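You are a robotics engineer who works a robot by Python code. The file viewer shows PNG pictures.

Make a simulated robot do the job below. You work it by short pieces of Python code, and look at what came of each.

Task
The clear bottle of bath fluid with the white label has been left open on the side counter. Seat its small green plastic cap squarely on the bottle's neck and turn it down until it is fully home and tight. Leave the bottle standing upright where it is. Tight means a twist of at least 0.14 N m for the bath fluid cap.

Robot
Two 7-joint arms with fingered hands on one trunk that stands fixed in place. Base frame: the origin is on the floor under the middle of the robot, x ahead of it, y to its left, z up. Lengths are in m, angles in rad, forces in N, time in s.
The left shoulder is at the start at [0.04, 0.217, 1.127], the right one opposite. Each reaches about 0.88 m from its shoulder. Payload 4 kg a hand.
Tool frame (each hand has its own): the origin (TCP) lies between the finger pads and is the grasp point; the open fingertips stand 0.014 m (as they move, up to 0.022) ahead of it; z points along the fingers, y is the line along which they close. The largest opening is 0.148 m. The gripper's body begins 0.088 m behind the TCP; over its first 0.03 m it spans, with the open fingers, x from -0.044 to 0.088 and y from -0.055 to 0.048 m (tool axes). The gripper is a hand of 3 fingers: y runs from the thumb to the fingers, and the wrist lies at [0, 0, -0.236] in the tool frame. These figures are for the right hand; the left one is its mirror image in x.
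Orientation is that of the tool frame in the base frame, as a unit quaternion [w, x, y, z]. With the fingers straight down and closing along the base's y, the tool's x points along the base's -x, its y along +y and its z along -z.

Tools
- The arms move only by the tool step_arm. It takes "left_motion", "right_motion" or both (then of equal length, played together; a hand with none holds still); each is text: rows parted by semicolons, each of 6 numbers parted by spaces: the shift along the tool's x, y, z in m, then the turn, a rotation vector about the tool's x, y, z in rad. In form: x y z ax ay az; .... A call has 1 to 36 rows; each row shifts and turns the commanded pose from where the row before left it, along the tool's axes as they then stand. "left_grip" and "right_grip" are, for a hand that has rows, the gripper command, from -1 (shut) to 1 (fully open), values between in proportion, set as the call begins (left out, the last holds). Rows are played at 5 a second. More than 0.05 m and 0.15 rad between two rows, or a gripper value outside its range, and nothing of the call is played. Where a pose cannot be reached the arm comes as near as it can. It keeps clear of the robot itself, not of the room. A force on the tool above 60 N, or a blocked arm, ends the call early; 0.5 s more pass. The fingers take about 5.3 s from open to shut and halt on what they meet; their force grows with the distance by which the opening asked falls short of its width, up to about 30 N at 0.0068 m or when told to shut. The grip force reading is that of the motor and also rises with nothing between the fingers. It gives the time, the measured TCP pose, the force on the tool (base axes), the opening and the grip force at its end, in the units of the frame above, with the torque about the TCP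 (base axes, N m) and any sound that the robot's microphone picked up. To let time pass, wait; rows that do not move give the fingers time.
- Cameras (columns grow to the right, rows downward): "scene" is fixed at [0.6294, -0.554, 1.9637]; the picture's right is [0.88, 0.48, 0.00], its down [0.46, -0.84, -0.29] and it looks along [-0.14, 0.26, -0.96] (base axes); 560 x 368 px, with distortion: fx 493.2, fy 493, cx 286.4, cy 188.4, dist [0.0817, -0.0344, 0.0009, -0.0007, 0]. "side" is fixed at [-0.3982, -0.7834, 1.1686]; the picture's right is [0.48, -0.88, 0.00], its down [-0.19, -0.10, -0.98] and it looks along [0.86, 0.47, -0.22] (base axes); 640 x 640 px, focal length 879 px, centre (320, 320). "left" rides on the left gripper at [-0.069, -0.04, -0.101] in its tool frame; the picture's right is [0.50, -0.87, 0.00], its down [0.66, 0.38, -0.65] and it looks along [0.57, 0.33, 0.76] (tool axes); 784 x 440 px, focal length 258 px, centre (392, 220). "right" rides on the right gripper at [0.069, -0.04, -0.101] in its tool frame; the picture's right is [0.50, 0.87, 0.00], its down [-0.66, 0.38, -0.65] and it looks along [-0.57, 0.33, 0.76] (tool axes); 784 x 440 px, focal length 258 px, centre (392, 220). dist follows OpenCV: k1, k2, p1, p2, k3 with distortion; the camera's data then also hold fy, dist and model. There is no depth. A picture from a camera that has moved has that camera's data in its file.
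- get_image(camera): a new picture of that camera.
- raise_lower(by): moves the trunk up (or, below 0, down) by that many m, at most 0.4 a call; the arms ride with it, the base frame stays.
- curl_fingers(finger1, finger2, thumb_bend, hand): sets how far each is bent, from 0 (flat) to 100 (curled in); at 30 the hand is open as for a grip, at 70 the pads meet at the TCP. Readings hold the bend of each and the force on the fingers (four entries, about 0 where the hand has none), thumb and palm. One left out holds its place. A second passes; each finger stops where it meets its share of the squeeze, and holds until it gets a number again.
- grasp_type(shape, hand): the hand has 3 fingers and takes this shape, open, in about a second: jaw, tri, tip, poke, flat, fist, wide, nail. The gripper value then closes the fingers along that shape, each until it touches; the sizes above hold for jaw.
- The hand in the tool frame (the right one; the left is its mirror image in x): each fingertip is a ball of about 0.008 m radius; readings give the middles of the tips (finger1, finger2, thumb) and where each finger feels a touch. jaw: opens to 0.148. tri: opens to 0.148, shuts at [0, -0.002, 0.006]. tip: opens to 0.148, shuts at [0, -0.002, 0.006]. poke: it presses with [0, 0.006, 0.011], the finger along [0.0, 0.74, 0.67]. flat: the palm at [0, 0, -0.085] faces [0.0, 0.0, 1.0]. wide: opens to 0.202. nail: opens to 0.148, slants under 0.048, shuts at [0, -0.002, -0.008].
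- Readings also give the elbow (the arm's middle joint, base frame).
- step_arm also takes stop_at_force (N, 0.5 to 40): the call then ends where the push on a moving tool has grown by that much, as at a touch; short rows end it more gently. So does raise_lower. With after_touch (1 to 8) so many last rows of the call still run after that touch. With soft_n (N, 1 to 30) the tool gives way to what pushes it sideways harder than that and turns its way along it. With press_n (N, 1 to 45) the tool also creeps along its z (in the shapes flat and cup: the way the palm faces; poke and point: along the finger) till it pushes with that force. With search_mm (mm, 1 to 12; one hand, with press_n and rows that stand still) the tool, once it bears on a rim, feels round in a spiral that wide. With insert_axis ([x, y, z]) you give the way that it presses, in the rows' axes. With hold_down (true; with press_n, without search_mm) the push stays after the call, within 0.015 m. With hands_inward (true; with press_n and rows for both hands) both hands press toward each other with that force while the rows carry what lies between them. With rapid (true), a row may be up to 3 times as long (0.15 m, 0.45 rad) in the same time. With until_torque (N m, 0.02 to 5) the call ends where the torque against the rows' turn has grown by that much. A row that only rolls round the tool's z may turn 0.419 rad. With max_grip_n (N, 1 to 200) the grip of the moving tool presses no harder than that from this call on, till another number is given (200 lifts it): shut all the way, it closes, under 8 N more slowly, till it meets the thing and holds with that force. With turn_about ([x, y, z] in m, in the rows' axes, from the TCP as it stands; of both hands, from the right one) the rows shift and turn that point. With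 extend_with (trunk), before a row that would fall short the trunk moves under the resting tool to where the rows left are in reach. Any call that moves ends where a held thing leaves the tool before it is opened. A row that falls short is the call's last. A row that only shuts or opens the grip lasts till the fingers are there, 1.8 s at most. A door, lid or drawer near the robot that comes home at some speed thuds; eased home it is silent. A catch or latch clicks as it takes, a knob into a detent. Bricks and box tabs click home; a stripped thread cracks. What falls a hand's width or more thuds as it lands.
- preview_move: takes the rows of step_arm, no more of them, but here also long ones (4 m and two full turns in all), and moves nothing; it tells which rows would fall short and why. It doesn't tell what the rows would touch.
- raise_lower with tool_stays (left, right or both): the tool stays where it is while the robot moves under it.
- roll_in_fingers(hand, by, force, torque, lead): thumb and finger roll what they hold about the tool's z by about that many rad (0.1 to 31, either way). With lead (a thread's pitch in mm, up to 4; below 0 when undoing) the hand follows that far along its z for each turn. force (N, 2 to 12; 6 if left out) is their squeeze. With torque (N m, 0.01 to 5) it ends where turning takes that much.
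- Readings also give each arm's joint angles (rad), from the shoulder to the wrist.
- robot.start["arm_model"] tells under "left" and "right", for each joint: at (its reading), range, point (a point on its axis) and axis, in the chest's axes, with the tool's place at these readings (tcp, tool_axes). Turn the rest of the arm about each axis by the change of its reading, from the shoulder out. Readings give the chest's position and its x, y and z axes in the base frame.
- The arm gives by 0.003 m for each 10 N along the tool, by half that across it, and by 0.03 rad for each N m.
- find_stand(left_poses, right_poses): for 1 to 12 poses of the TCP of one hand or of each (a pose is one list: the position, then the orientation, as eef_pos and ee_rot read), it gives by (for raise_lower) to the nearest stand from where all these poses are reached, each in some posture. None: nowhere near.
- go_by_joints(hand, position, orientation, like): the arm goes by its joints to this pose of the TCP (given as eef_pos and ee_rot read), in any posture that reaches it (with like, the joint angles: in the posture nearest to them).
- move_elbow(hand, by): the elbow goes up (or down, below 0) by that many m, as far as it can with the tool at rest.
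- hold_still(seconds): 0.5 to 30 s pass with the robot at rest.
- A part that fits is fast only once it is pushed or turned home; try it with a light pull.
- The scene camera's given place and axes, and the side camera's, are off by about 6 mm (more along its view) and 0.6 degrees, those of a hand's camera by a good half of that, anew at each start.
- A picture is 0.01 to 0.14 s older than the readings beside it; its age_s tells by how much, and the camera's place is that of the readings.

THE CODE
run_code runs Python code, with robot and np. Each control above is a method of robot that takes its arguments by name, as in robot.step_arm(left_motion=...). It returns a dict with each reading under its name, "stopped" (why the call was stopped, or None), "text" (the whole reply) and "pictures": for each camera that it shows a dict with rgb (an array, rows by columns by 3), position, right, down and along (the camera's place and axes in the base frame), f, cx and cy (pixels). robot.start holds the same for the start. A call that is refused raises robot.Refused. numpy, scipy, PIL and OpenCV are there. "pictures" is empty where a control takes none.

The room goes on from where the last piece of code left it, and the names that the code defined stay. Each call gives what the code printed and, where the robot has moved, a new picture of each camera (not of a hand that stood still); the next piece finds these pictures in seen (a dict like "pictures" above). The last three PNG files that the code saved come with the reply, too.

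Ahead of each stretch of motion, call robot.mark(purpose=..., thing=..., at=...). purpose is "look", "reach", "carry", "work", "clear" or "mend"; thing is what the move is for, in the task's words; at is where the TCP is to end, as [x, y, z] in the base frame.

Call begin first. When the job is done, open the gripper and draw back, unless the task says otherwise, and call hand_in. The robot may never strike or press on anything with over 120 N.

Request:
begin()

```text
The code runs in /workdir/runs/start0.
time_s: 0.0
left_eef_pos: [0.4504, -0.0313, 1.0662]
left_ee_rot: [-0.001, 0.0, 1.0, 0.0]
left_force: [-0.9, -0.8, -1.0]
left_ft_torque: [-0.02, -0.02, 0.04]
left_opening: 0.1478
left_grasp_force: 0.0
left_shape: jaw
left_bend: [30.0, 30.0, 30.0]
left_finger forces: [0.1, 0.0, 0.0, 0.0, 0.1, 0.1]
left_fingertips: [[-0.072, 0.0411, 0.0058], [0.0713, 0.0415, 0.0065], [-0.0001, -0.082, 0.0056]]
left_joint angles: [1.937, 0.141, -1.508, 1.539, -1.92, 2.086, -0.848]
left_elbow: [0.3818, 0.2387, 1.2596]
right_eef_pos: [0.3872, -0.4112, 1.0332]
right_ee_rot: [0.0, 0.0, 1.0, 0.001]
right_force: [-0.6, -0.1, 0.2]
right_ft_torque: [0.03, -0.04, 0.01]
right_opening: 0.1479
right_grasp_force: 0.0
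right_shape: jaw
right_bend: [30.0, 30.0, 30.0]
right_finger forces: [0.0, 0.0, 0.1, 0.0, 0.0, 0.0]
right_fingertips: [[0.0708, 0.0409, 0.006], [-0.071, 0.0414, 0.0063], [0.0004, -0.0822, 0.0056]]
right_joint angles: [-0.278, 2.201, 0.253, 1.941, -1.475, 1.539, 1.583]
right_elbow: [0.1321, -0.5087, 1.3314]
trunk travel left (down, up): [-0.297, 0.209]
chest position: [0.0045, -0.0018, 1.1259]
chest axes: [[1.0, -0.0002, -0.004], [0.0002, 1.0, 0.0018], [0.004, -0.0018, 1.0]]
at 0 s; pictures: scene, right, left, side
```

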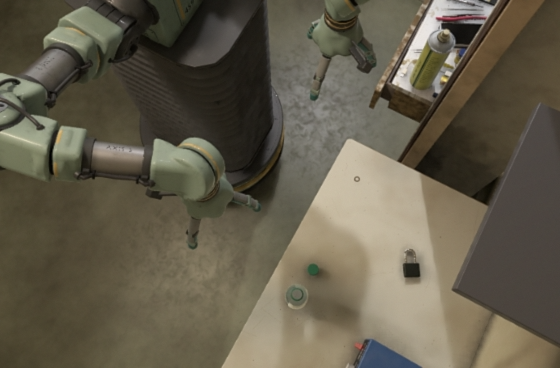

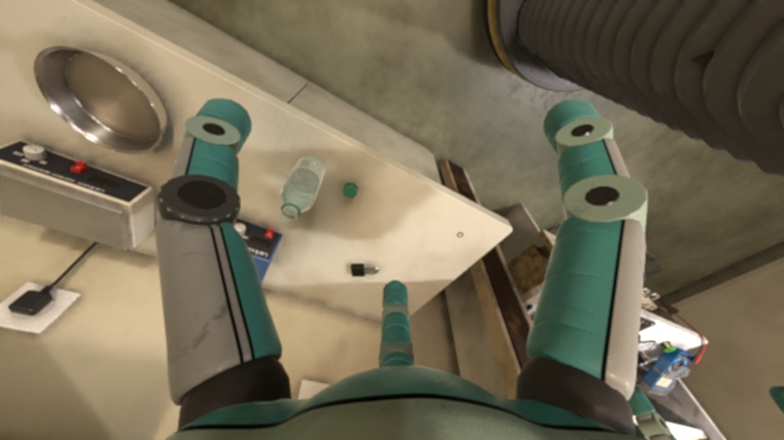

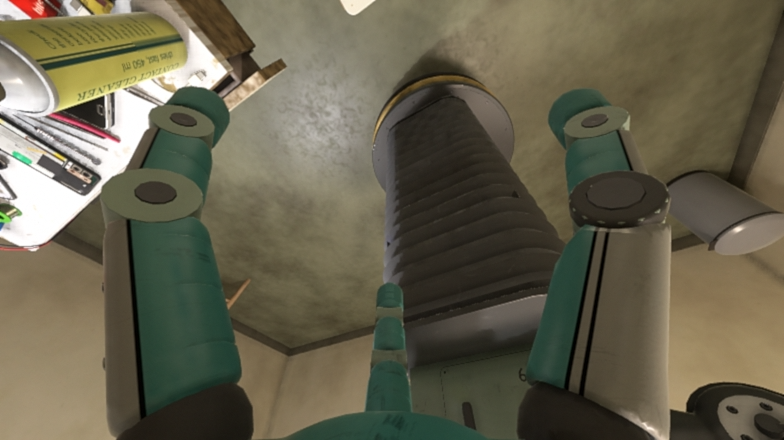

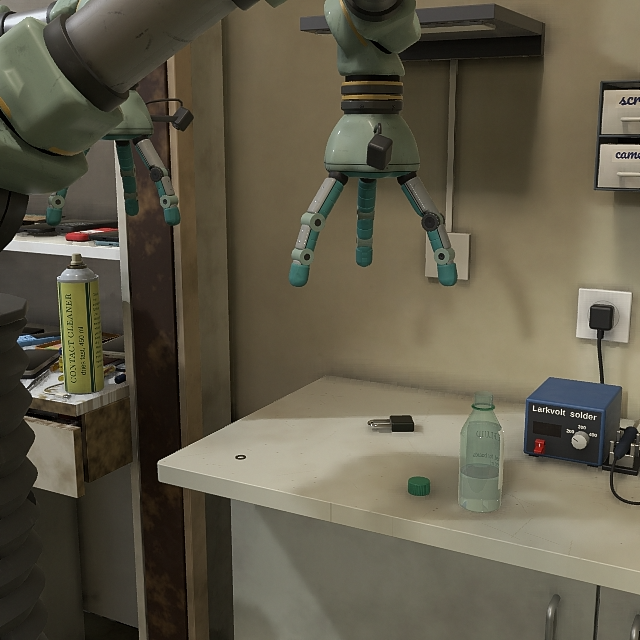

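```python
from PIL import Image
import cv2, json
S=robot.start
print(S.keys())
for k,v in S['pictures'].items():
    print(k,{a:b for a,b in v.items() if a!='rgb'})
print(S['arm_model'])
def crop(p,box,sc,name):
    im=Image.fromarray(p['rgb']).crop(box); im=im.resize((im.width*sc,im.height*sc),Image.BICUBIC); im.save(name)
P=S['pictures']
crop(P['side'],(390,375,530,525),7,'a.png')
crop(P['scene'],(270,245,340,325),12,'b.png')
crop(P['right'],(265,140,375,230),9,'c.png')
```

```text
dict_keys(['stopped', 'text', 'time_s', 'left_eef_pos', 'left_ee_rot', 'left_force', 'left_ft_torque', 'left_opening', 'left_grasp_force', 'left_shape', 'left_bend', 'left_finger forces', 'left_fingertips', 'left_joint angles', 'left_elbow', 'right_eef_pos', 'right_ee_rot', 'right_force', 'right_ft_torque', 'right_opening', 'right_grasp_force', 'right_shape', 'right_bend', 'right_finger forces', 'right_fingertips', 'right_joint angles', 'right_elbow', 'trunk travel left (down, up)', 'chest position', 'chest axes', 'pictures', 'arm_model'])
scene {'position': array([ 0.6294, -0.554 ,  1.9637]), 'right': array([0.8793, 0.4762, 0.    ]), 'down': array([ 0.4556, -0.8413, -0.2908]), 'along': array([-0.1385,  0.2557, -0.9568]), 'f': 493.2, 'cx': 286.4, 'cy': 188.4, 'fy': 493.0, 'dist': array([ 0.0817, -0.0344,  0.0009, -0.0007,  0.    ]), 'model': 'radial', 'age_s': 0.029}
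right {'position': array([ 0.3201, -0.4508,  1.1337]), 'right': array([-5.000e-01,  8.661e-01,  4.000e-04]), 'down': array([0.6555, 0.3782, 0.6537]), 'along': array([ 0.5659,  0.327 , -0.7568]), 'f': 257.5, 'cx': 392.0, 'cy': 220.0, 'age_s': 0.02}
left {'position': array([ 0.5208, -0.0728,  1.1672]), 'right': array([-4.986e-01, -8.669e-01,  1.000e-04]), 'down': array([-0.6553,  0.377 ,  0.6546]), 'along': array([-0.5674,  0.3263, -0.756 ]), 'f': 257.5, 'cx': 392.0, 'cy': 220.0, 'age_s': 0.043}
side {'position': array([-0.3982, -0.7834,  1.1686]), 'right': array([ 0.48  , -0.8773,  0.    ]), 'down': array([-0.1911, -0.1046, -0.976 ]), 'along': array([ 0.8562,  0.4684, -0.2179]), 'f': 879.2, 'cx': 320.0, 'cy': 320.0, 'age_s': 0.026}
{'left': {'at': [1.93801, 0.14172, -1.50709, 1.53955, -1.92056, 2.08619, -0.84771], 'range': [[-1.15192, 2.96706], [-0.40143, 2.56563], [-2.56563, 2.56563], [0.03491, 2.51327], [-2.86234, 2.86234], [-2.86234, 2.86234], [-3.00197, 3.00197]], 'point': [[0.0355, 0.1485, 0.0007], [0.0355, 0.2186, 0.0006], [0.1366, 0.2342, 0.0399], [0.3758, 0.2408, 0.135], [0.4156, 0.1586, 0.1566], [0.4415, -0.027, 0.1799], [0.4418, -0.0272, 0.1249]], 'axis': [[0.0, -1.0, 0.0018], [-0.3627, 0.0017, 0.9319], [-0.9226, -0.1419, -0.3588], [0.3703, -0.0647, -0.9267], [-0.1371, 0.9828, -0.1234], [0.5689, 0.6513, 0.5021], [-0.007, 0.0031, 1.0]], 'slides': [False, False, False, False, False, False, False], 'tcp': [0.4431, -0.0278, -0.0557], 'tool_axes': [[-1.0, -0.001, -0.007], [-0.0009, 1.0, -0.0031], [0.007, -0.0031, -1.0]]}, 'right': {'at': [-0.27751, 2.20121, 0.25325, 1.94063, -1.47428, 1.53973, 1.58266], 'range': [[-1.15192, 2.96706], [-0.40143, 2.56563], [-2.56563, 2.56563], [0.03491, 2.51327], [-2.86234, 2.86234], [-2.86234, 2.86234], [-3.00197, 3.00197]], 'point':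 [[0.0355, -0.1443, 0.0012], [0.0355, -0.2145, 0.0014], [0.053, -0.3029, 0.0637], [0.1234, -0.5047, 0.2072], [0.2152, -0.4876, 0.1986], [0.3782, -0.4065, 0.1479], [0.3785, -0.4066, 0.0929]], 'axis': [[0.0, -1.0, 0.0018], [-0.9628, 0.0005, 0.2702], [0.1593, -0.8068, 0.569], [-0.0299, 0.5722, 0.8196], [0.8625, 0.4291, -0.2681], [-0.0064, 0.8648, -0.5021], [0.0072, -0.0021, -1.0]], 'slides': [False, False, False, False, False, False, False], 'tcp': [0.3798, -0.407, -0.0878], 'tool_axes': [[-1.0, 0.0003, -0.0072], [0.0003, 1.0, -0.0021], [0.0072, -0.0021, -1.0]]}}
at 0 s; pictures: a.png, b.png, c.png
```

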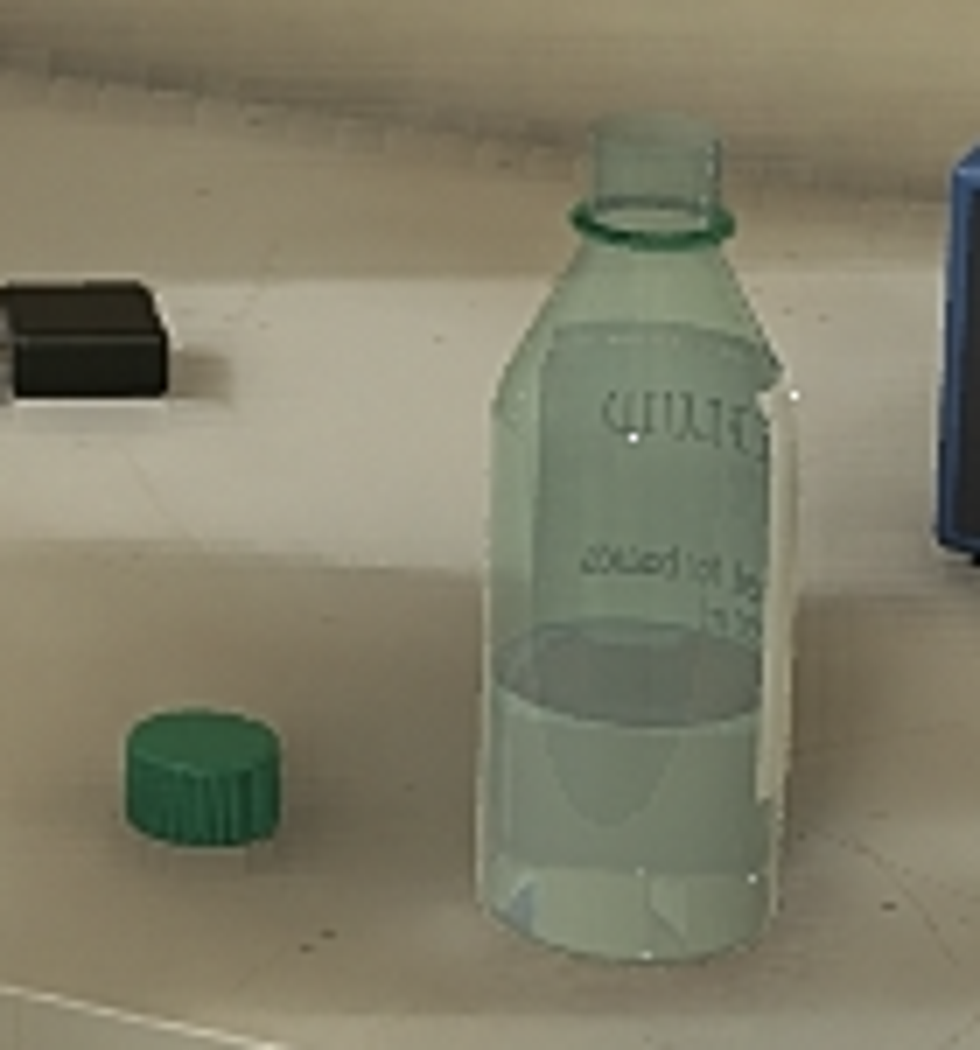

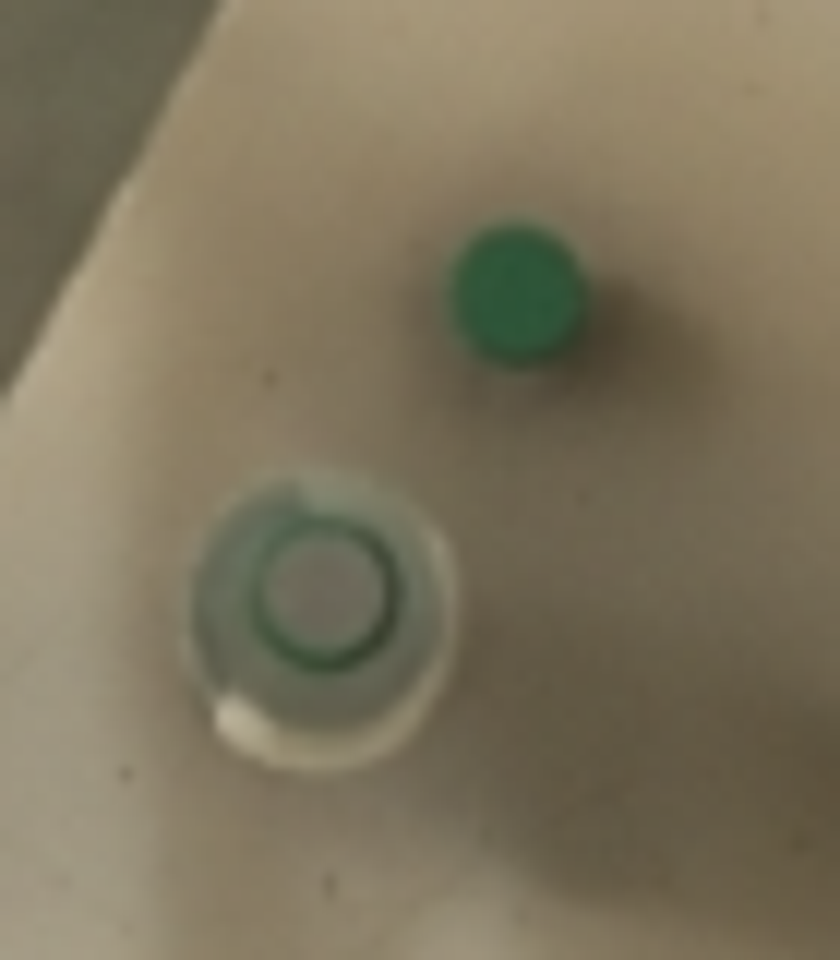

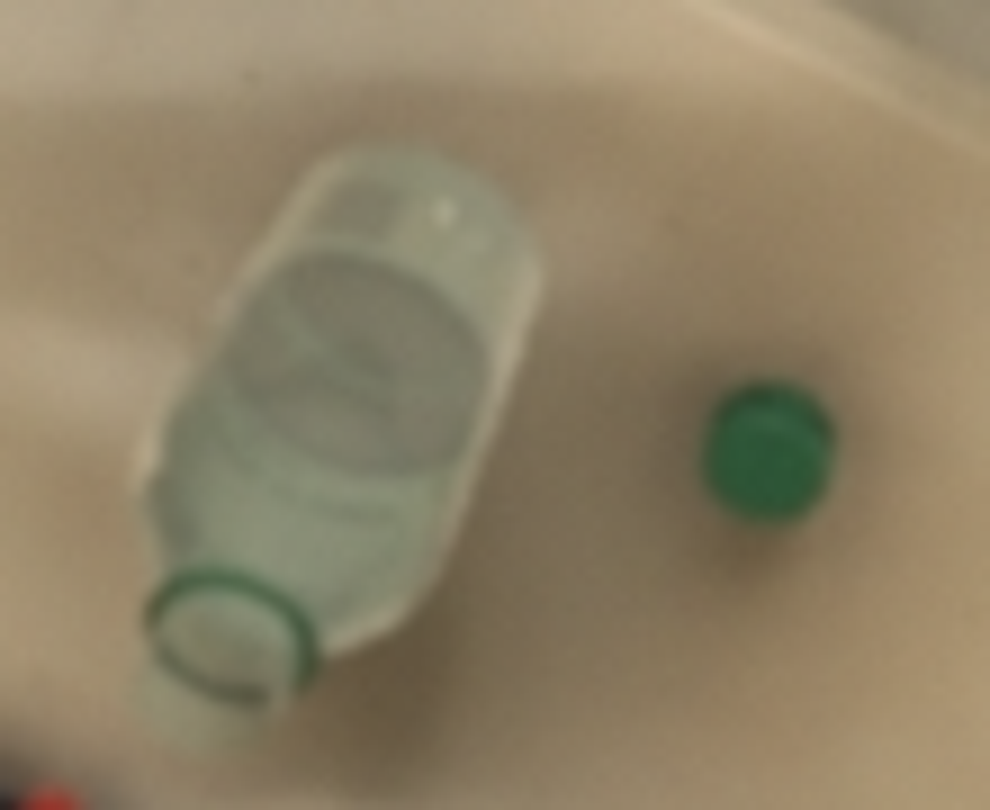

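```python
from scipy.spatial.transform import Rotation as Rot
def ray(p,u,v):
    x=(u-p['cx'])/p['f']; y=(v-p['cy'])/p.get('fy',p['f'])
    if 'dist' in p:
        K=np.array([[p['f'],0,p['cx']],[0,p['fy'],p['cy']],[0,0,1]])
        x,y=cv2.undistortPoints(np.array([[[u,v]]],float),K,np.array(p['dist']))[0,0]
    d=p['right']*x+p['down']*y+p['along']; return np.array(p['position']),d/np.linalg.norm(d)
def proj(p,X):
    X=np.atleast_2d(X)-p['position']
    c=np.stack([X@p['right'],X@p['down'],X@p['along']],1)
    if 'dist' in p:
        K=np.array([[p['f'],0,p['cx']],[0,p['fy'],p['cy']],[0,0,1]])
        return cv2.projectPoints(c,np.zeros(3),np.zeros(3),K,np.array(p['dist']))[0][:,0]
    return np.stack([c[:,0]/c[:,2]*p['f']+p['cx'],c[:,1]/c[:,2]*p['f']+p['cy']],1)
def tri(rs):
    A=sum(np.eye(3)-np.outer(d,d) for o,d in rs); b=sum((np.eye(3)-np.outer(d,d))@o for o,d in rs)
    X=np.linalg.solve(A,b); return X,[round(float(np.linalg.norm(np.cross(X-o,d))),4) for o,d in rs]
def onz(r,z): o,d=r; return o+d*(z-o[2])/d[2]
np.set_printoptions(precision=4,suppress=True)
capr=[ray(P['side'],390+203/7,375+741/7),ray(P['scene'],270+519/12,245+294/12),ray(P['right'],265+767/9,140+468/9)]
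ringr=[ray(P['side'],390+654/7,375+221/7),ray(P['scene'],270+326/12,245+594/12),ray(P['right'],265+232/9,140+638/9)]
print(tri(capr),tri(ringr))
for i,j in [(0,1),(0,2),(1,2)]:
    print(i,j,tri([capr[i],capr[j]]),tri([ringr[i],ringr[j]]))
o=[ray(P['side'],241,457.5),ray(P['scene'],357,179.5),ray(P['right'],460.5,235)]
print(tri(o))
crop(P['side'],(140,360,460,540),4,'a.png')
crop(P['scene'],(200,120,560,368),4,'b.png')
crop(P['right'],(330,130,560,330),5,'c.png')
```

```text
(array([ 0.611 , -0.3771,  0.7126]), [0.0024, 0.0025, 0.0016]) (array([ 0.6066, -0.4611,  0.8292]), [0.0027, 0.0029, 0.0015])
0 1 (array([ 0.6102, -0.3772,  0.7118]), [0.0022, 0.0022]) (array([ 0.6059, -0.461 ,  0.8283]), [0.0026, 0.0026])
0 2 (array([ 0.6156, -0.3768,  0.7092]), [0.0006, 0.0006]) (array([ 0.6117, -0.4616,  0.8262]), [0.0003, 0.0003])
1 2 (array([ 0.6096, -0.3768,  0.7175]), [0.0009, 0.0009]) (array([ 0.6052, -0.46  ,  0.8331]), [0.0012, 0.0012])
(array([ 0.603 , -0.1029,  0.6974]), [0.0031, 0.0015, 0.0035])
at 0 s; pictures: a.png, b.png, c.png
```

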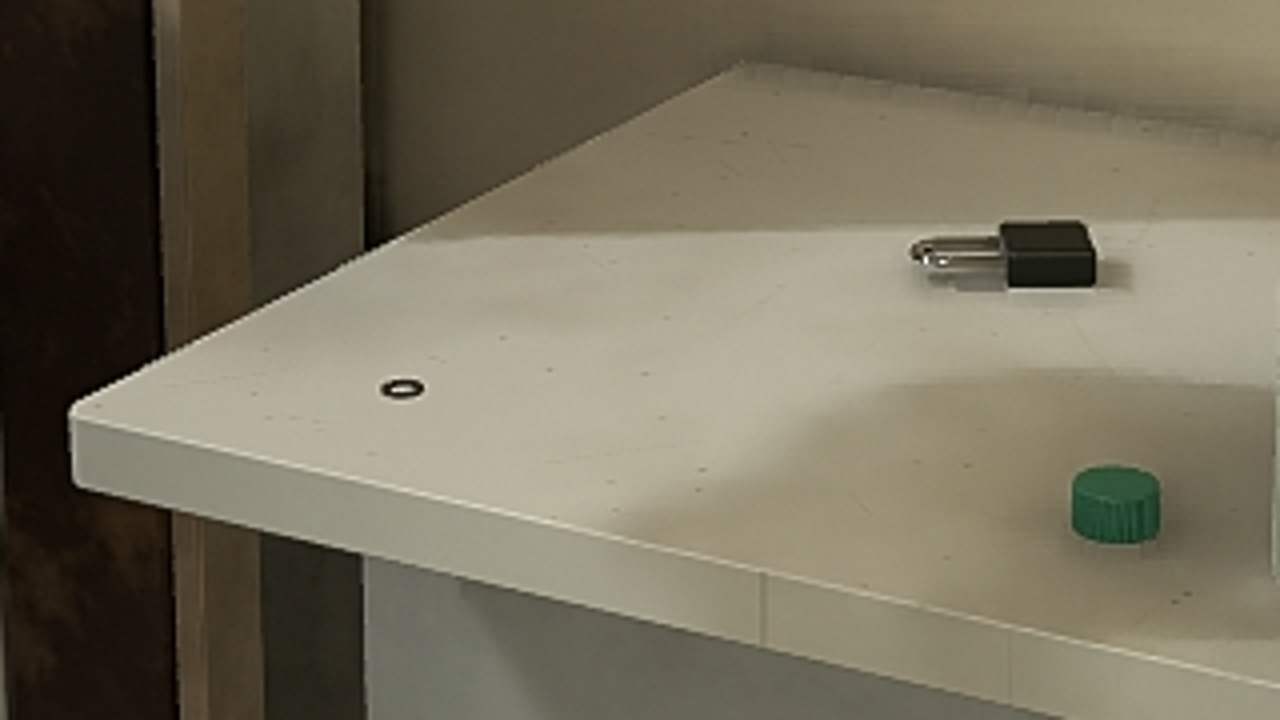

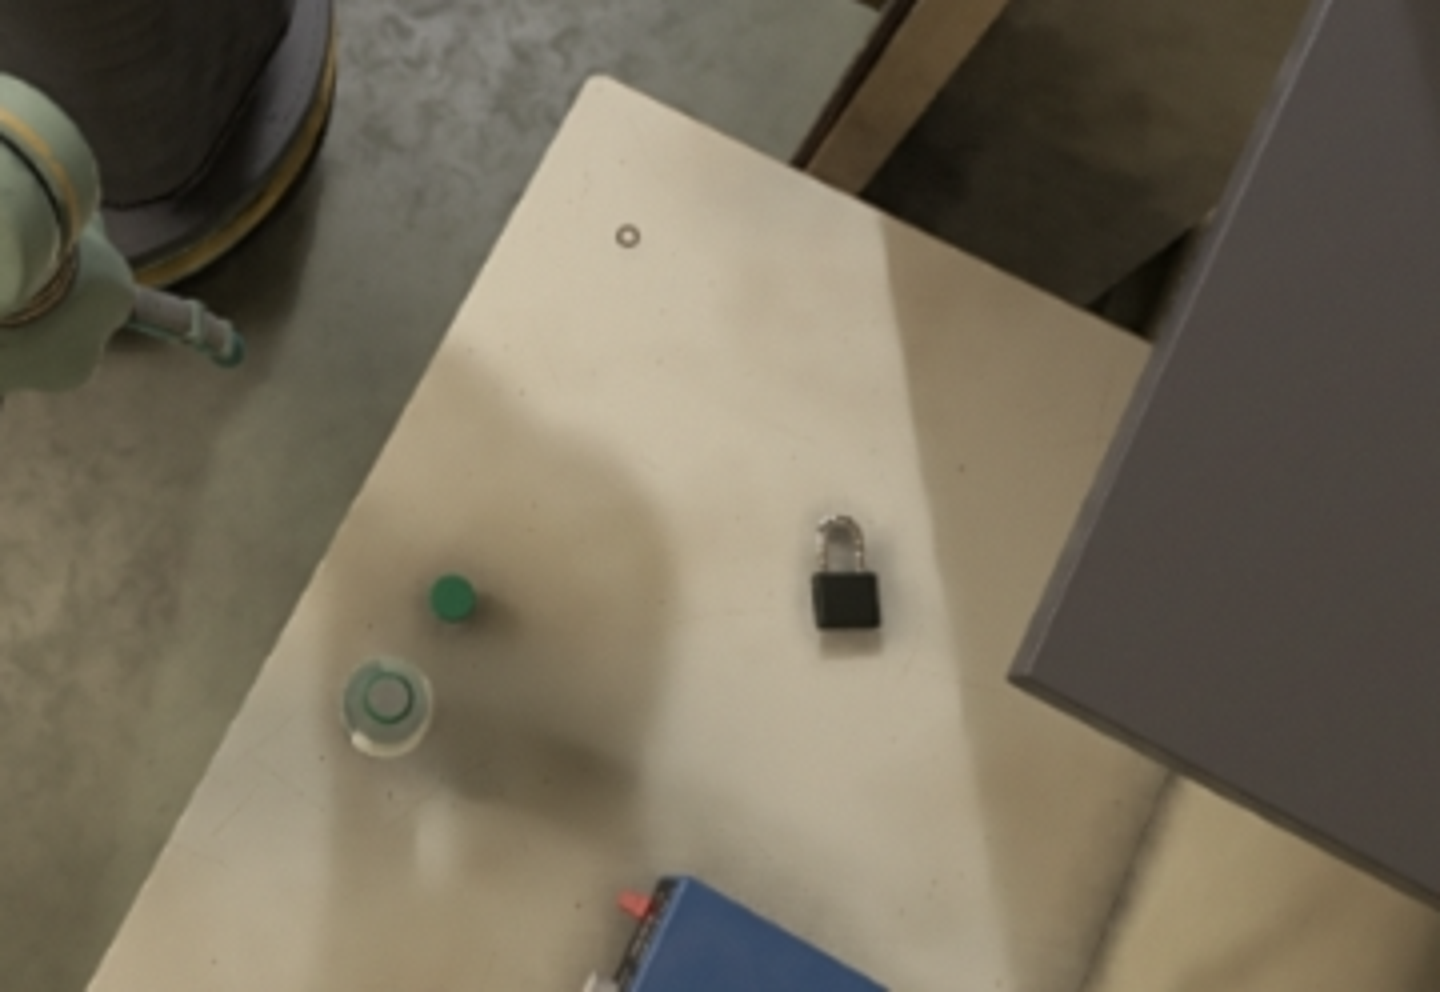

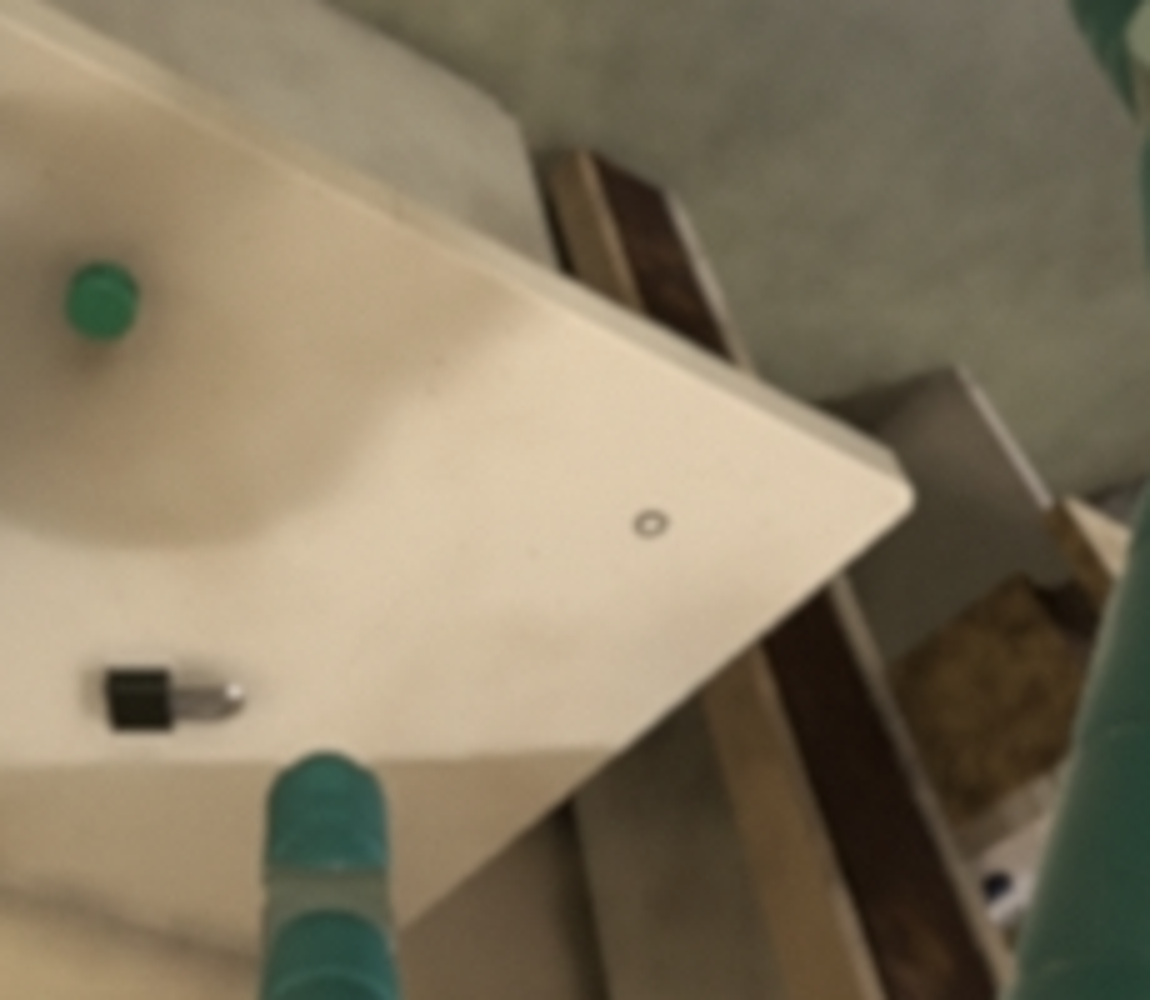

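```python
def q2R(q): return Rot.from_quat([q[1],q[2],q[3],q[0]]).as_matrix()
def R2q(R):
    q=Rot.from_matrix(R).as_quat(); return [float(q[3]),float(q[0]),float(q[1]),float(q[2])]
def Rdown(yaw): return Rot.from_euler('z',yaw).as_matrix()@np.diag([-1.,1,-1])
B=np.array([0.607,-0.461])
def Rside(az,pitch):
    z=np.array([np.cos(az)*np.cos(pitch),np.sin(az)*np.cos(pitch),-np.sin(pitch)])
    x=np.array([0,0,-1.]); x=x-z*(x@z); x/=np.linalg.norm(x)
    return np.stack([x,np.cross(z,x),z],1)
az=np.arctan2(B[1]-0.217,B[0]-0.04)
rp=[[B[0],B[1],0.853]+R2q(Rdown(0))]
print(robot.find_stand(right_poses=rp+[[0.611,-0.377,0.72]+R2q(Rdown(0)),[B[0],B[1],0.88]+R2q(Rdown(0))])['text'])
for back in [0.0,0.014,0.02,0.03,0.04,0.05,0.07]:
    R=Rside(az,0.17); p=np.array([B[0],B[1],0.765])-R[:,2]*back
    lp=[list(map(float,p))+R2q(R)]
    print(back,robot.find_stand(left_poses=lp)['text'],'|',robot.find_stand(left_poses=lp,right_poses=rp)['text'])
print('corner',tri([ray(P['side'],158,462),ray(P['scene'],349,138.5),ray(P['right'],513,229)]))
print('can top',tri([ray(P['side'],76,256),ray(P['scene'],444,35)]))
print('shelf',tri([ray(P['side'],300,18),ray(P['scene'],541,103)]),tri([ray(P['side'],494,5),ray(P['scene'],452,290)]))
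print('solder',tri([ray(P['side'],527,401),ray(P['scene'],371,339)]))
```

```text
by: None
0.0 by: None | by: None
0.014 by: None | by: None
0.02 by: None | by: None
0.03 by: None | by: None
0.04 by: None | by: None
0.05 by: None | by: None
0.07 by: None | by: None
corner (array([ 0.5306, -0.0075,  0.6964]), [0.003, 0.0017, 0.0014])
can top (array([0.6268, 0.2146, 0.9634]), [0.0024, 0.0024])
shelf (array([ 0.7914, -0.0998,  1.3214]), [0.001, 0.001]) (array([ 0.7847, -0.3993,  1.3212]), [0.0013, 0.0013])
solder (array([ 0.7984, -0.4635,  0.7814]), [0.0026, 0.0026])
at 0 s; pictures: scene, side
```

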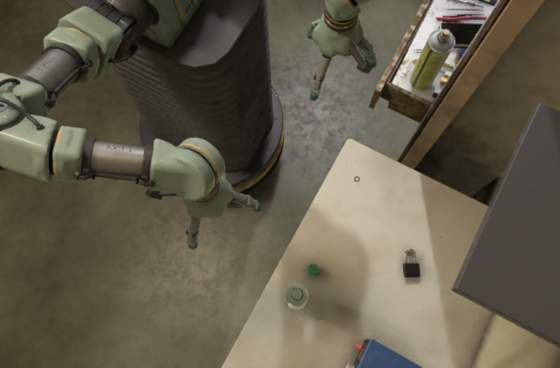

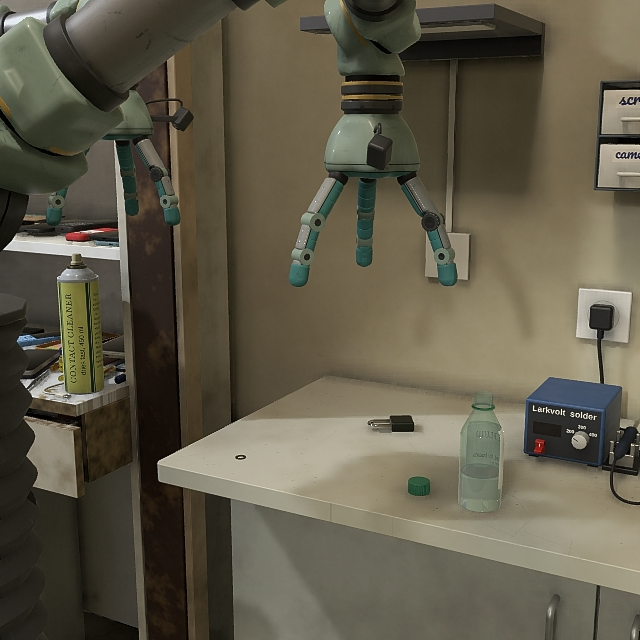

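```python
def fs(**k):
    r=robot.find_stand(**k); return r['text']
for yaw in [0,-0.8,0.8,1.57,-1.57]:
    print(yaw,[fs(right_poses=[p+R2q(Rdown(yaw))]) for p in ([0.611,-0.377,0.72],[0.607,-0.461,0.853],[0.607,-0.461,0.88],[0.58,-0.45,0.853])])
for back in [0.04,0.07,0.1,0.13,0.2]:
  for pitch in [0.0,0.1,0.3]:
    R=Rside(az,pitch); p=np.array([B[0],B[1],0.765])-R[:,2]*back
    print(back,pitch,fs(left_poses=[list(map(float,p))+R2q(R)]))
print(robot.preview_move(right_motion="-0.22 -0.05 0.15 0 0 0; 0 0 0.03 0 0 0; 0 0.084 0 0 0 0; 0 0 0.133 0 0 0")['text'])
```

```text
0 ['by: -0.1', 'by: None', 'by: None', 'by: 0.0']
-0.8 ['by: -0.1', 'by: None', 'by: None', 'by: 0.0']
0.8 ['by: -0.1', 'by: None', 'by: None', 'by: 0.0']
1.57 ['by: -0.1', 'by: None', 'by: None', 'by: 0.0']
-1.57 ['by: -0.1', 'by: None', 'by: None', 'by: 0.0']
0.04 0.0 by: None
0.04 0.1 by: None
0.04 0.3 by: None
0.07 0.0 by: None
0.07 0.1 by: -0.2
0.07 0.3 by: None
0.1 0.0 by: -0.2
0.1 0.1 by: -0.2
0.1 0.3 by: -0.2
0.13 0.0 by: -0.2
0.13 0.1 by: -0.2
0.13 0.3 by: -0.2
0.2 0.0 by: -0.1
0.2 0.1 by: -0.1
0.2 0.3 by: -0.1
right hand would fall short: row 1, 2, 3, 4 (row 1: joint 1, 2 at its end (1 is at the shoulder); short by 0.014 m and 0.0 rad; another posture of the arm reaches the last pose; with extend_with the robot looks for a place from which the rows are in reach)
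right fingertips at the last pose, as now bent (base frame): [[0.536, -0.335, 0.716], [0.678, -0.335, 0.716], [0.607, -0.458, 0.715]]
at 0 s; pictures: scene, side
```

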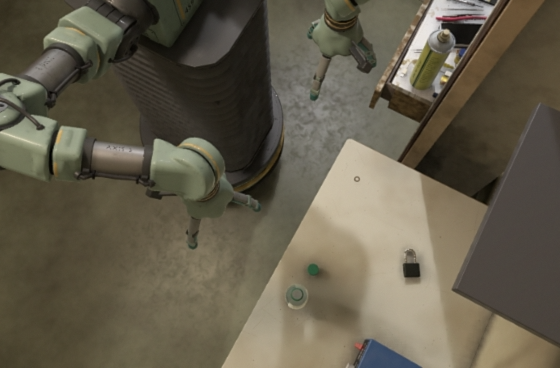

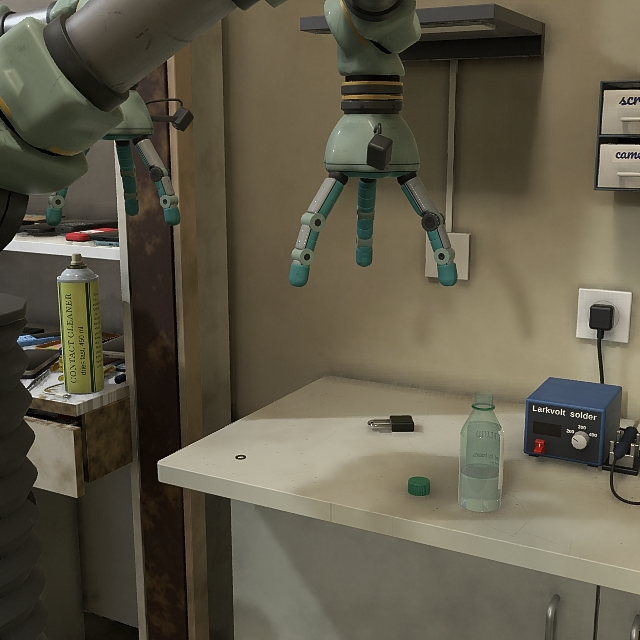

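```python
from scipy.optimize import least_squares, minimize
AM=S['arm_model']
def fk(h,q,dz=0.0,pts=False):
    m=AM[h]; R=np.eye(3); t=np.zeros(3); ps=[]
    for i in range(7):
        a=np.array(m['axis'][i]); a/=np.linalg.norm(a); p=np.array(m['point'][i])
        ps.append(R@p+t)
        Ri=Rot.from_rotvec(a*(q[i]-m['at'][i])).as_matrix()
        t=R@(p-Ri@p)+t; R=R@Ri
    C=np.array(S['chest axes']).T; c=np.array(S['chest position'])+[0,0,dz]
    pos=C@(R@np.array(m['tcp'])+t)+c; Ro=C@R@np.array(m['tool_axes']).T
    if pts: return pos,Ro,np.array(ps)@C.T+c
    return pos,Ro
for h in ['left','right']:
    print(fk(h,S[h+'_joint angles'],pts=True))
    rg=np.array(AM[h]['range'])
    def neg(q):
        p,R,ps=fk(h,q,pts=True); return -np.linalg.norm(ps[5]-ps[1])
    for e in [0.035,0.1,0.2,0.3,0.4,0.5,0.6,0.7,0.8,1.0]:
        q=np.array(AM[h]['at']); q[3]=e; print(e,round(-neg(q),4),end='; ')
    print()
def ik(h,p,R,q0,dz=0,w=0.002):
    rg=np.array(AM[h]['range'])
    def f(q):
        pp,RR=fk(h,q,dz); return np.r_[pp-p,0.3*Rot.from_matrix(RR@R.T).as_rotvec(),w*(q-q0)]
    r=least_squares(f,np.clip(q0,rg[:,0]+0.021,rg[:,1]-0.021),bounds=(rg[:,0]+0.02,rg[:,1]-0.02))
    return r.x,np.linalg.norm(r.fun[:3]),np.linalg.norm(r.fun[3:6])/0.3
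q0=np.array(S['right_joint angles'])
for dz in [0,-0.05,-0.1,-0.15,-0.2,-0.25]:
    for p in ([0.611,-0.377,0.72],[0.607,-0.461,0.853],[0.607,-0.461,0.88]):
        print(dz,p,ik('right',np.array(p),Rdown(0),q0,dz))
```

```text
(array([ 0.4472, -0.0297,  1.0677]), array([[-1.    , -0.0004,  0.0014],
       [-0.0005,  1.    , -0.0006],
       [-0.0014, -0.0006, -1.    ]]), array([[ 0.04  ,  0.1467,  1.1267],
       [ 0.04  ,  0.2168,  1.1268],
       [ 0.1414,  0.2322,  1.1656],
       [ 0.381 ,  0.2384,  1.2595],
       [ 0.421 ,  0.1562,  1.2806],
       [ 0.447 , -0.0295,  1.3033],
       [ 0.447 , -0.0296,  1.2483]]))
0.035 0.644; 0.1 0.6453; 0.2 0.6459; 0.3 0.645; 0.4 0.6424; 0.5 0.6383; 0.6 0.6326; 0.7 0.6254; 0.8 0.6167; 1.0 0.5946; 
(array([ 0.3839, -0.4088,  1.0355]), array([[-1.    ,  0.0002,  0.0032],
       [ 0.0002,  1.    , -0.0008],
       [-0.0032, -0.0008, -1.    ]]), array([[ 0.04  , -0.1461,  1.1267],
       [ 0.04  , -0.2163,  1.1268],
       [ 0.0577, -0.3048,  1.1888],
       [ 0.1287, -0.5069,  1.3316],
       [ 0.2205, -0.4898,  1.3226],
       [ 0.3832, -0.4087,  1.2712],
       [ 0.3833, -0.4087,  1.2162]]))
0.035 0.644; 0.1 0.6453; 0.2 0.6459; 0.3 0.6449; 0.4 0.6424; 0.5 0.6383; 0.6 0.6326; 0.7 0.6254; 0.8 0.6167; 1.0 0.5947; 
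0 [0.611, -0.377, 0.72] (array([-1.1319,  2.5456,  0.2436,  1.4902, -1.0112,  0.605 ,  1.6964]), np.float64(0.0945287730754371), np.float64(0.13928554820907552))
0 [0.607, -0.461, 0.853] (array([-1.1319,  2.5456,  0.2601,  1.0729, -0.8881,  1.0985,  1.1791]), np.float64(0.024169039194951617), np.float64(0.054213640854434))
0 [0.607, -0.461, 0.88] (array([-1.1319,  2.5456,  0.3124,  0.9992, -0.9509,  1.2233,  1.1326]), np.float64(0.015948493127483122), np.float64(0.03776716971461521))
-0.05 [0.611, -0.377, 0.72] (array([-1.1319,  2.5456,  0.3164,  1.4064, -1.0367,  0.7661,  1.6212]), np.float64(0.06341615178830971), np.float64(0.11136733485868543))
-0.05 [0.607, -0.461, 0.853] (array([-1.1319,  2.5456,  0.363 ,  0.9354, -1.014 ,  1.3321,  1.0909]), np.float64(0.010381810875849846), np.float64(0.025500161749640593))
-0.05 [0.607, -0.461, 0.88] (array([-1.1319,  2.5456,  0.4308,  0.8605, -1.101 ,  1.4616,  1.0395]), np.float64(0.0054374590727364475), np.float64(0.013793175679295515))
-0.1 [0.611, -0.377, 0.72] (array([-1.1319,  2.5456,  0.4064,  1.3081, -1.092 ,  0.9603,  1.5411]), np.float64(0.03837020862466547), np.float64(0.0785706660799143))
-0.1 [0.607, -0.461, 0.853] (array([-1.1319,  2.5456,  0.4974,  0.7979, -1.1876,  1.5726,  0.9933]), np.float64(0.002509762869727627), np.float64(0.006495224116789075))
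-0.1 [0.607, -0.461, 0.88] (array([-1.1319,  2.5456,  0.5881,  0.7272, -1.3067,  1.7029,  0.936 ]), np.float64(0.0005107312243662175), np.float64(0.0013602975383710894))
-0.15 [0.611, -0.377, 0.72] (array([-1.1319,  2.5456,  0.5155,  1.1996, -1.1811,  1.1797,  1.4549]), np.float64(0.019882130610780844), np.float64(0.04585202800447831))
-0.15 [0.607, -0.461, 0.853] (array([-1.1294,  2.5456,  0.6725,  0.6743, -1.4194,  1.8098,  0.8864]), np.float64(0.0001614161727411252), np.float64(0.0004517124459375491))
-0.15 [0.607, -0.461, 0.88] (array([-1.1319,  2.5456,  0.8016,  0.6113, -1.5881,  1.9437,  0.8194]), np.float64(0.0007281733110830504), np.float64(0.0019413109813773849))
-0.2 [0.611, -0.377, 0.72] (array([-1.1319,  2.5456,  0.6455,  1.088 , -1.3078,  1.4131,  1.3615]), np.float64(0.007646461964210168), np.float64(0.019081796133486997))
-0.2 [0.607, -0.461, 0.853] (array([-1.1319,  2.5456,  0.9233,  0.5681, -1.7487,  2.0545,  0.76  ]), np.float64(0.002479117321415264), np.float64(0.006467489594440738))
-0.2 [0.607, -0.461, 0.88] (array([-1.1319,  2.5456,  1.0851,  0.5288, -1.9641,  2.1855,  0.6844]), np.float64(0.005818543597433707), np.float64(0.014920812671289653))
-0.25 [0.611, -0.377, 0.72] (array([-1.1319,  2.5456,  0.7996,  0.9814, -1.4764,  1.6517,  1.2592]), np.float64(0.0010469492852182081), np.float64(0.0027395990863022216))
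-0.25 [0.607, -0.461, 0.853] (array([-1.1319,  2.5456,  1.2362,  0.5067, -2.1688,  2.2992,  0.6133]), np.float64(0.009724750570831381), np.float64(0.02456598745553436))
-0.25 [0.607, -0.461, 0.88] (array([-1.1319,  2.5456,  1.4213,  0.4952, -2.4293,  2.4377,  0.5187]), np.float64(0.015518025214594364), np.float64(0.038472160283749945))
at 0 s; pictures: none, as the robot has not moved
```

```python
rng=np.random.default_rng(0); rg=np.array(AM['right']['range'])
sols=[]
for i in range(150):
    q,e1,e2=ik('right',np.array([0.607,-0.461,0.856]),Rdown(0),rng.uniform(rg[:,0],rg[:,1]),0,w=1e-4)
    if e1<5e-4 and e2<3e-3: sols.append(q)
sols=np.array(sols)
for q in sorted(sols,key=lambda q:(np.sign(q[5]),q[2]))[::2]:
    print(np.round(q,2),np.round(fk('right',q,pts=True)[2][3],3))
```

```text
[ 1.65  0.72 -1.98  0.78  2.36 -1.64 -1.06] [ 0.332 -0.437  1.138]
[ 1.59  0.74 -1.81  0.78  2.27 -1.71 -1.02] [ 0.33  -0.44   1.126]
[ 1.57  0.74 -1.73  0.78  2.22 -1.75 -1.  ] [ 0.33  -0.441  1.12 ]
[ 1.48  0.74 -1.48  0.78  2.1  -1.87 -0.94] [ 0.328 -0.441  1.102]
[ 1.18  0.58 -0.46  0.78  1.57 -2.38 -0.81] [ 0.339 -0.405  1.033]
[ 1.14  0.47 -0.11  0.78  1.31 -2.52 -0.85] [ 0.35  -0.379  1.019]
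[ 1.16  0.34  0.27  0.78  0.91 -2.56 -1.  ] [ 0.364 -0.345  1.015]
[ 1.17  0.29  0.4   0.78  0.73 -2.53 -1.09] [ 0.37  -0.333  1.018]
[ 1.23  0.2   0.69  0.78  0.3  -2.41 -1.31] [ 0.381 -0.308  1.03 ]
[ 1.28  0.15  0.89  0.78  0.01 -2.3  -1.46] [ 0.388 -0.294  1.043]
[ 1.63  0.09  1.91  0.78 -1.37 -1.64 -1.91] [ 0.401 -0.278  1.138]
[ 1.77  0.18  2.37  0.78 -1.96 -1.4  -1.89] [ 0.393 -0.303  1.176]
[ 1.81  0.62 -2.55  0.78 -1.19  1.41  1.07] [ 0.345 -0.414  1.176]
[ 1.8   0.63 -2.5   0.78 -1.24  1.43  1.08] [ 0.343 -0.417  1.173]
[ 1.75  0.67 -2.3   0.78 -1.44  1.5   1.1 ] [ 0.339 -0.426  1.161]
[ 1.68  0.71 -2.06  0.78 -1.68  1.6   1.1 ] [ 0.334 -0.434  1.144]
[ 1.66  0.72 -2.    0.78 -1.74  1.63  1.1 ] [ 0.333 -0.436  1.14 ]
[ 1.62  0.73 -1.87  0.78 -1.86  1.68  1.08] [ 0.331 -0.438  1.131]
[ 1.56  0.74 -1.71  0.78 -2.01  1.76  1.06] [ 0.33  -0.44   1.119]
[ 1.48  0.74 -1.49  0.78 -2.22  1.86  1.01] [ 0.329 -0.441  1.103]
[ 1.41  0.73 -1.29  0.78 -2.42  1.96  0.96] [ 0.329 -0.439  1.088]
[ 1.28  0.68 -0.89  0.78 -2.84  2.16  0.79] [ 0.331 -0.428  1.06 ]
[ 1.28  0.68 -0.89  0.78 -2.84  2.16  0.79] [ 0.331 -0.428  1.06 ]
[ 1.17  0.56 -0.4   0.78  2.84  2.41  0.5 ] [ 0.341 -0.401  1.03 ]
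[ 1.17  0.56 -0.4   0.78  2.84  2.41  0.5 ] [ 0.341 -0.401  1.03 ]
[1.15 0.38 0.15 0.78 2.13 2.56 0.14] [ 0.36  -0.356  1.015]
[1.18 0.29 0.42 0.78 1.84 2.52 0.04] [ 0.37  -0.332  1.018]
[1.19 0.26 0.5  0.78 1.77 2.5  0.02] [ 0.374 -0.325  1.021]
[1.32 0.13 1.01 0.78 1.39 2.22 0.01] [ 0.392 -0.288  1.052]
[1.35 0.11 1.1  0.78 1.33 2.16 0.03] [ 0.394 -0.283  1.06 ]
[1.43 0.08 1.36 0.78 1.17 1.99 0.08] [ 0.399 -0.275  1.083]
[1.45 0.08 1.42 0.78 1.13 1.95 0.09] [ 0.4   -0.273  1.089]
[1.52 0.07 1.61 0.78 1.   1.83 0.14] [ 0.402 -0.272  1.108]
[1.54 0.07 1.64 0.78 0.98 1.81 0.15] [ 0.402 -0.273  1.112]
[1.58 0.08 1.77 0.78 0.89 1.73 0.2 ] [ 0.402 -0.274  1.124]
[1.73 0.14 2.22 0.78 0.53 1.48 0.38] [ 0.396 -0.293  1.165]
[1.75 0.16 2.3  0.78 0.45 1.44 0.42] [ 0.394 -0.298  1.171]
[1.81 0.22 2.52 0.78 0.23 1.35 0.53] [ 0.388 -0.314  1.185]
[1.81 0.23 2.55 0.78 0.21 1.34 0.55] [ 0.387 -0.316  1.186]
at 0 s; pictures: none, as the robot has not moved
```

```python
pre=np.array([0.608,-0.372,0.93])
for q3 in [-1.7,-1.9,-2.1]:
    qpre,e1,e2=ik('right',pre,Rdown(np.pi),np.array([1.7,0.65,q3,0.9,-1.8,1.7,-1.9]),w=1e-3)
    print(qpre,e1,e2)
    for p,y in (([0.611,-0.377,0.718],np.pi),([0.607,-0.461,0.875],3.9)):
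        print('   ',ik('right',np.array(p),Rdown(y),qpre,w=1e-3))
qpre,e1,e2=ik('right',pre,Rdown(np.pi),np.array([1.7,0.65,-1.9,0.9,-1.8,1.7,-1.9]),w=1e-3)
for s in np.linspace(0,1,11):
    p,R,ps=fk('right',q0+(qpre-q0)*s,pts=True); print(round(s,1),p,R[:,2],ps[3])
def circ(c,r,n=60):
    a=np.linspace(0,2*np.pi,n); return np.array(c)+np.stack([r*np.cos(a),r*np.sin(a),0*a],1)
def overlay(p,box,sc,name,curves,col=(255,0,0)):
    im=Image.fromarray(p['rgb']).crop(box); im=np.array(im.resize((im.width*sc,im.height*sc),Image.BICUBIC))
    for c in curves:
        uv=(proj(p,c)-box[:2])*sc
        cv2.polylines(im,[np.round(uv).astype(np.int32)],False,col,1)
    Image.fromarray(im).save(name)
rb=ringr[0]; Xb=rb[0]+rb[1]*((np.array([0.6066,-0.4611,0.8292])-rb[0])@rb[1])
rc=capr[0]; Xc=rc[0]+rc[1]*((np.array([0.611,-0.3771,0.7126])-rc[0])@rc[1])
print(Xb,Xc)
Z=np.array([0,0,1.])
overlay(P['side'],(390,375,530,525),7,'a.png',[circ(Xb,0.0145),circ(Xb+Z*0.0165,0.0113),circ(Xb-Z*0.031,0.027),circ(Xb-Z*0.132,0.027),circ(Xc,0.0143),circ(Xc-Z*0.015,0.0143)])
```

```text
[ 1.7676  0.6957 -1.8625  1.033  -1.9305  1.8239 -1.8362] 1.5447222131047153e-06 3.7463423442374715e-06
    (array([ 1.3439,  0.5957, -1.7674,  0.7847, -1.8842,  1.4321, -1.7916]), np.float64(3.5189269107055635e-06), np.float64(3.210713958802208e-06))
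    (array([ 1.6596,  0.7316, -1.8993,  0.7862, -1.8571,  1.7167, -2.8277]), np.float64(9.460209917697024e-06), np.float64(3.170549349910941e-05))
[ 1.8024  0.6865 -1.9445  1.033  -1.8522  1.7752 -1.8224] 1.6197017994247241e-06 4.019206587285687e-06
    (array([ 1.372 ,  0.59  , -1.8516,  0.7847, -1.8029,  1.3931, -1.7818]), np.float64(3.542650131388605e-06), np.float64(3.2761846811746767e-06))
    (array([ 1.6847,  0.7245, -1.9729,  0.7862, -1.787 ,  1.6833, -2.8202]), np.float64(9.651274324456903e-06), np.float64(3.243672928397965e-05))
[ 1.8368  0.6747 -2.0277  1.033  -1.7725  1.7265 -1.8118] 1.6901927230014977e-06 4.730824517691282e-06
    (array([ 1.3997,  0.5823, -1.936 ,  0.7847, -1.7203,  1.3544, -1.7748]), np.float64(3.5699352975269883e-06), np.float64(3.359773896827222e-06))
    (array([ 1.7092,  0.7158, -2.0468,  0.7862, -1.7162,  1.6502, -2.8147]), np.float64(9.83336290426069e-06), np.float64(3.313834698432895e-05))
0.0 [ 0.3839 -0.4088  1.0355] [ 0.0032 -0.0008 -1.    ] [ 0.1287 -0.5069  1.3316]
0.1 [ 0.3724 -0.473   1.0261] [ 0.0727  0.0868 -0.9936] [ 0.0818 -0.54    1.2934]
0.2 [ 0.3614 -0.5148  0.9942] [ 0.1224  0.1883 -0.9745] [ 0.0538 -0.5639  1.2419]
0.3 [ 0.3609 -0.5306  0.9479] [ 0.1469  0.2949 -0.9442] [ 0.0482 -0.578   1.1853]
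0.4 [ 0.3753 -0.5213  0.8986] [ 0.1412  0.3929 -0.9087] [ 0.0652 -0.5819  1.1322]
0.5 [ 0.4032 -0.4929  0.8571] [ 0.1045  0.4651 -0.8791] [ 0.1017 -0.5757  1.0909]
0.6 [ 0.4398 -0.4541  0.8306] [ 0.0452  0.4941 -0.8683] [ 0.1518 -0.5602  1.0678]
0.7 [ 0.4806 -0.4152  0.8224] [-0.0183  0.4653 -0.885 ] [ 0.208  -0.5363  1.0663]
0.8 [ 0.523  -0.3852  0.8342] [-0.0608  0.3708 -0.9268] [ 0.2621 -0.5051  1.0873]
0.9 [ 0.5662 -0.3704  0.8685] [-0.0586  0.2119 -0.9756] [ 0.3063 -0.4679  1.1284]
1.0 [ 0.608 -0.372  0.93 ] [-0.  0. -1.] [ 0.3346 -0.4262  1.185 ]
[ 0.6069 -0.4634  0.828 ] [ 0.6113 -0.3792  0.7114]
at 0 s; pictures: a.png
```

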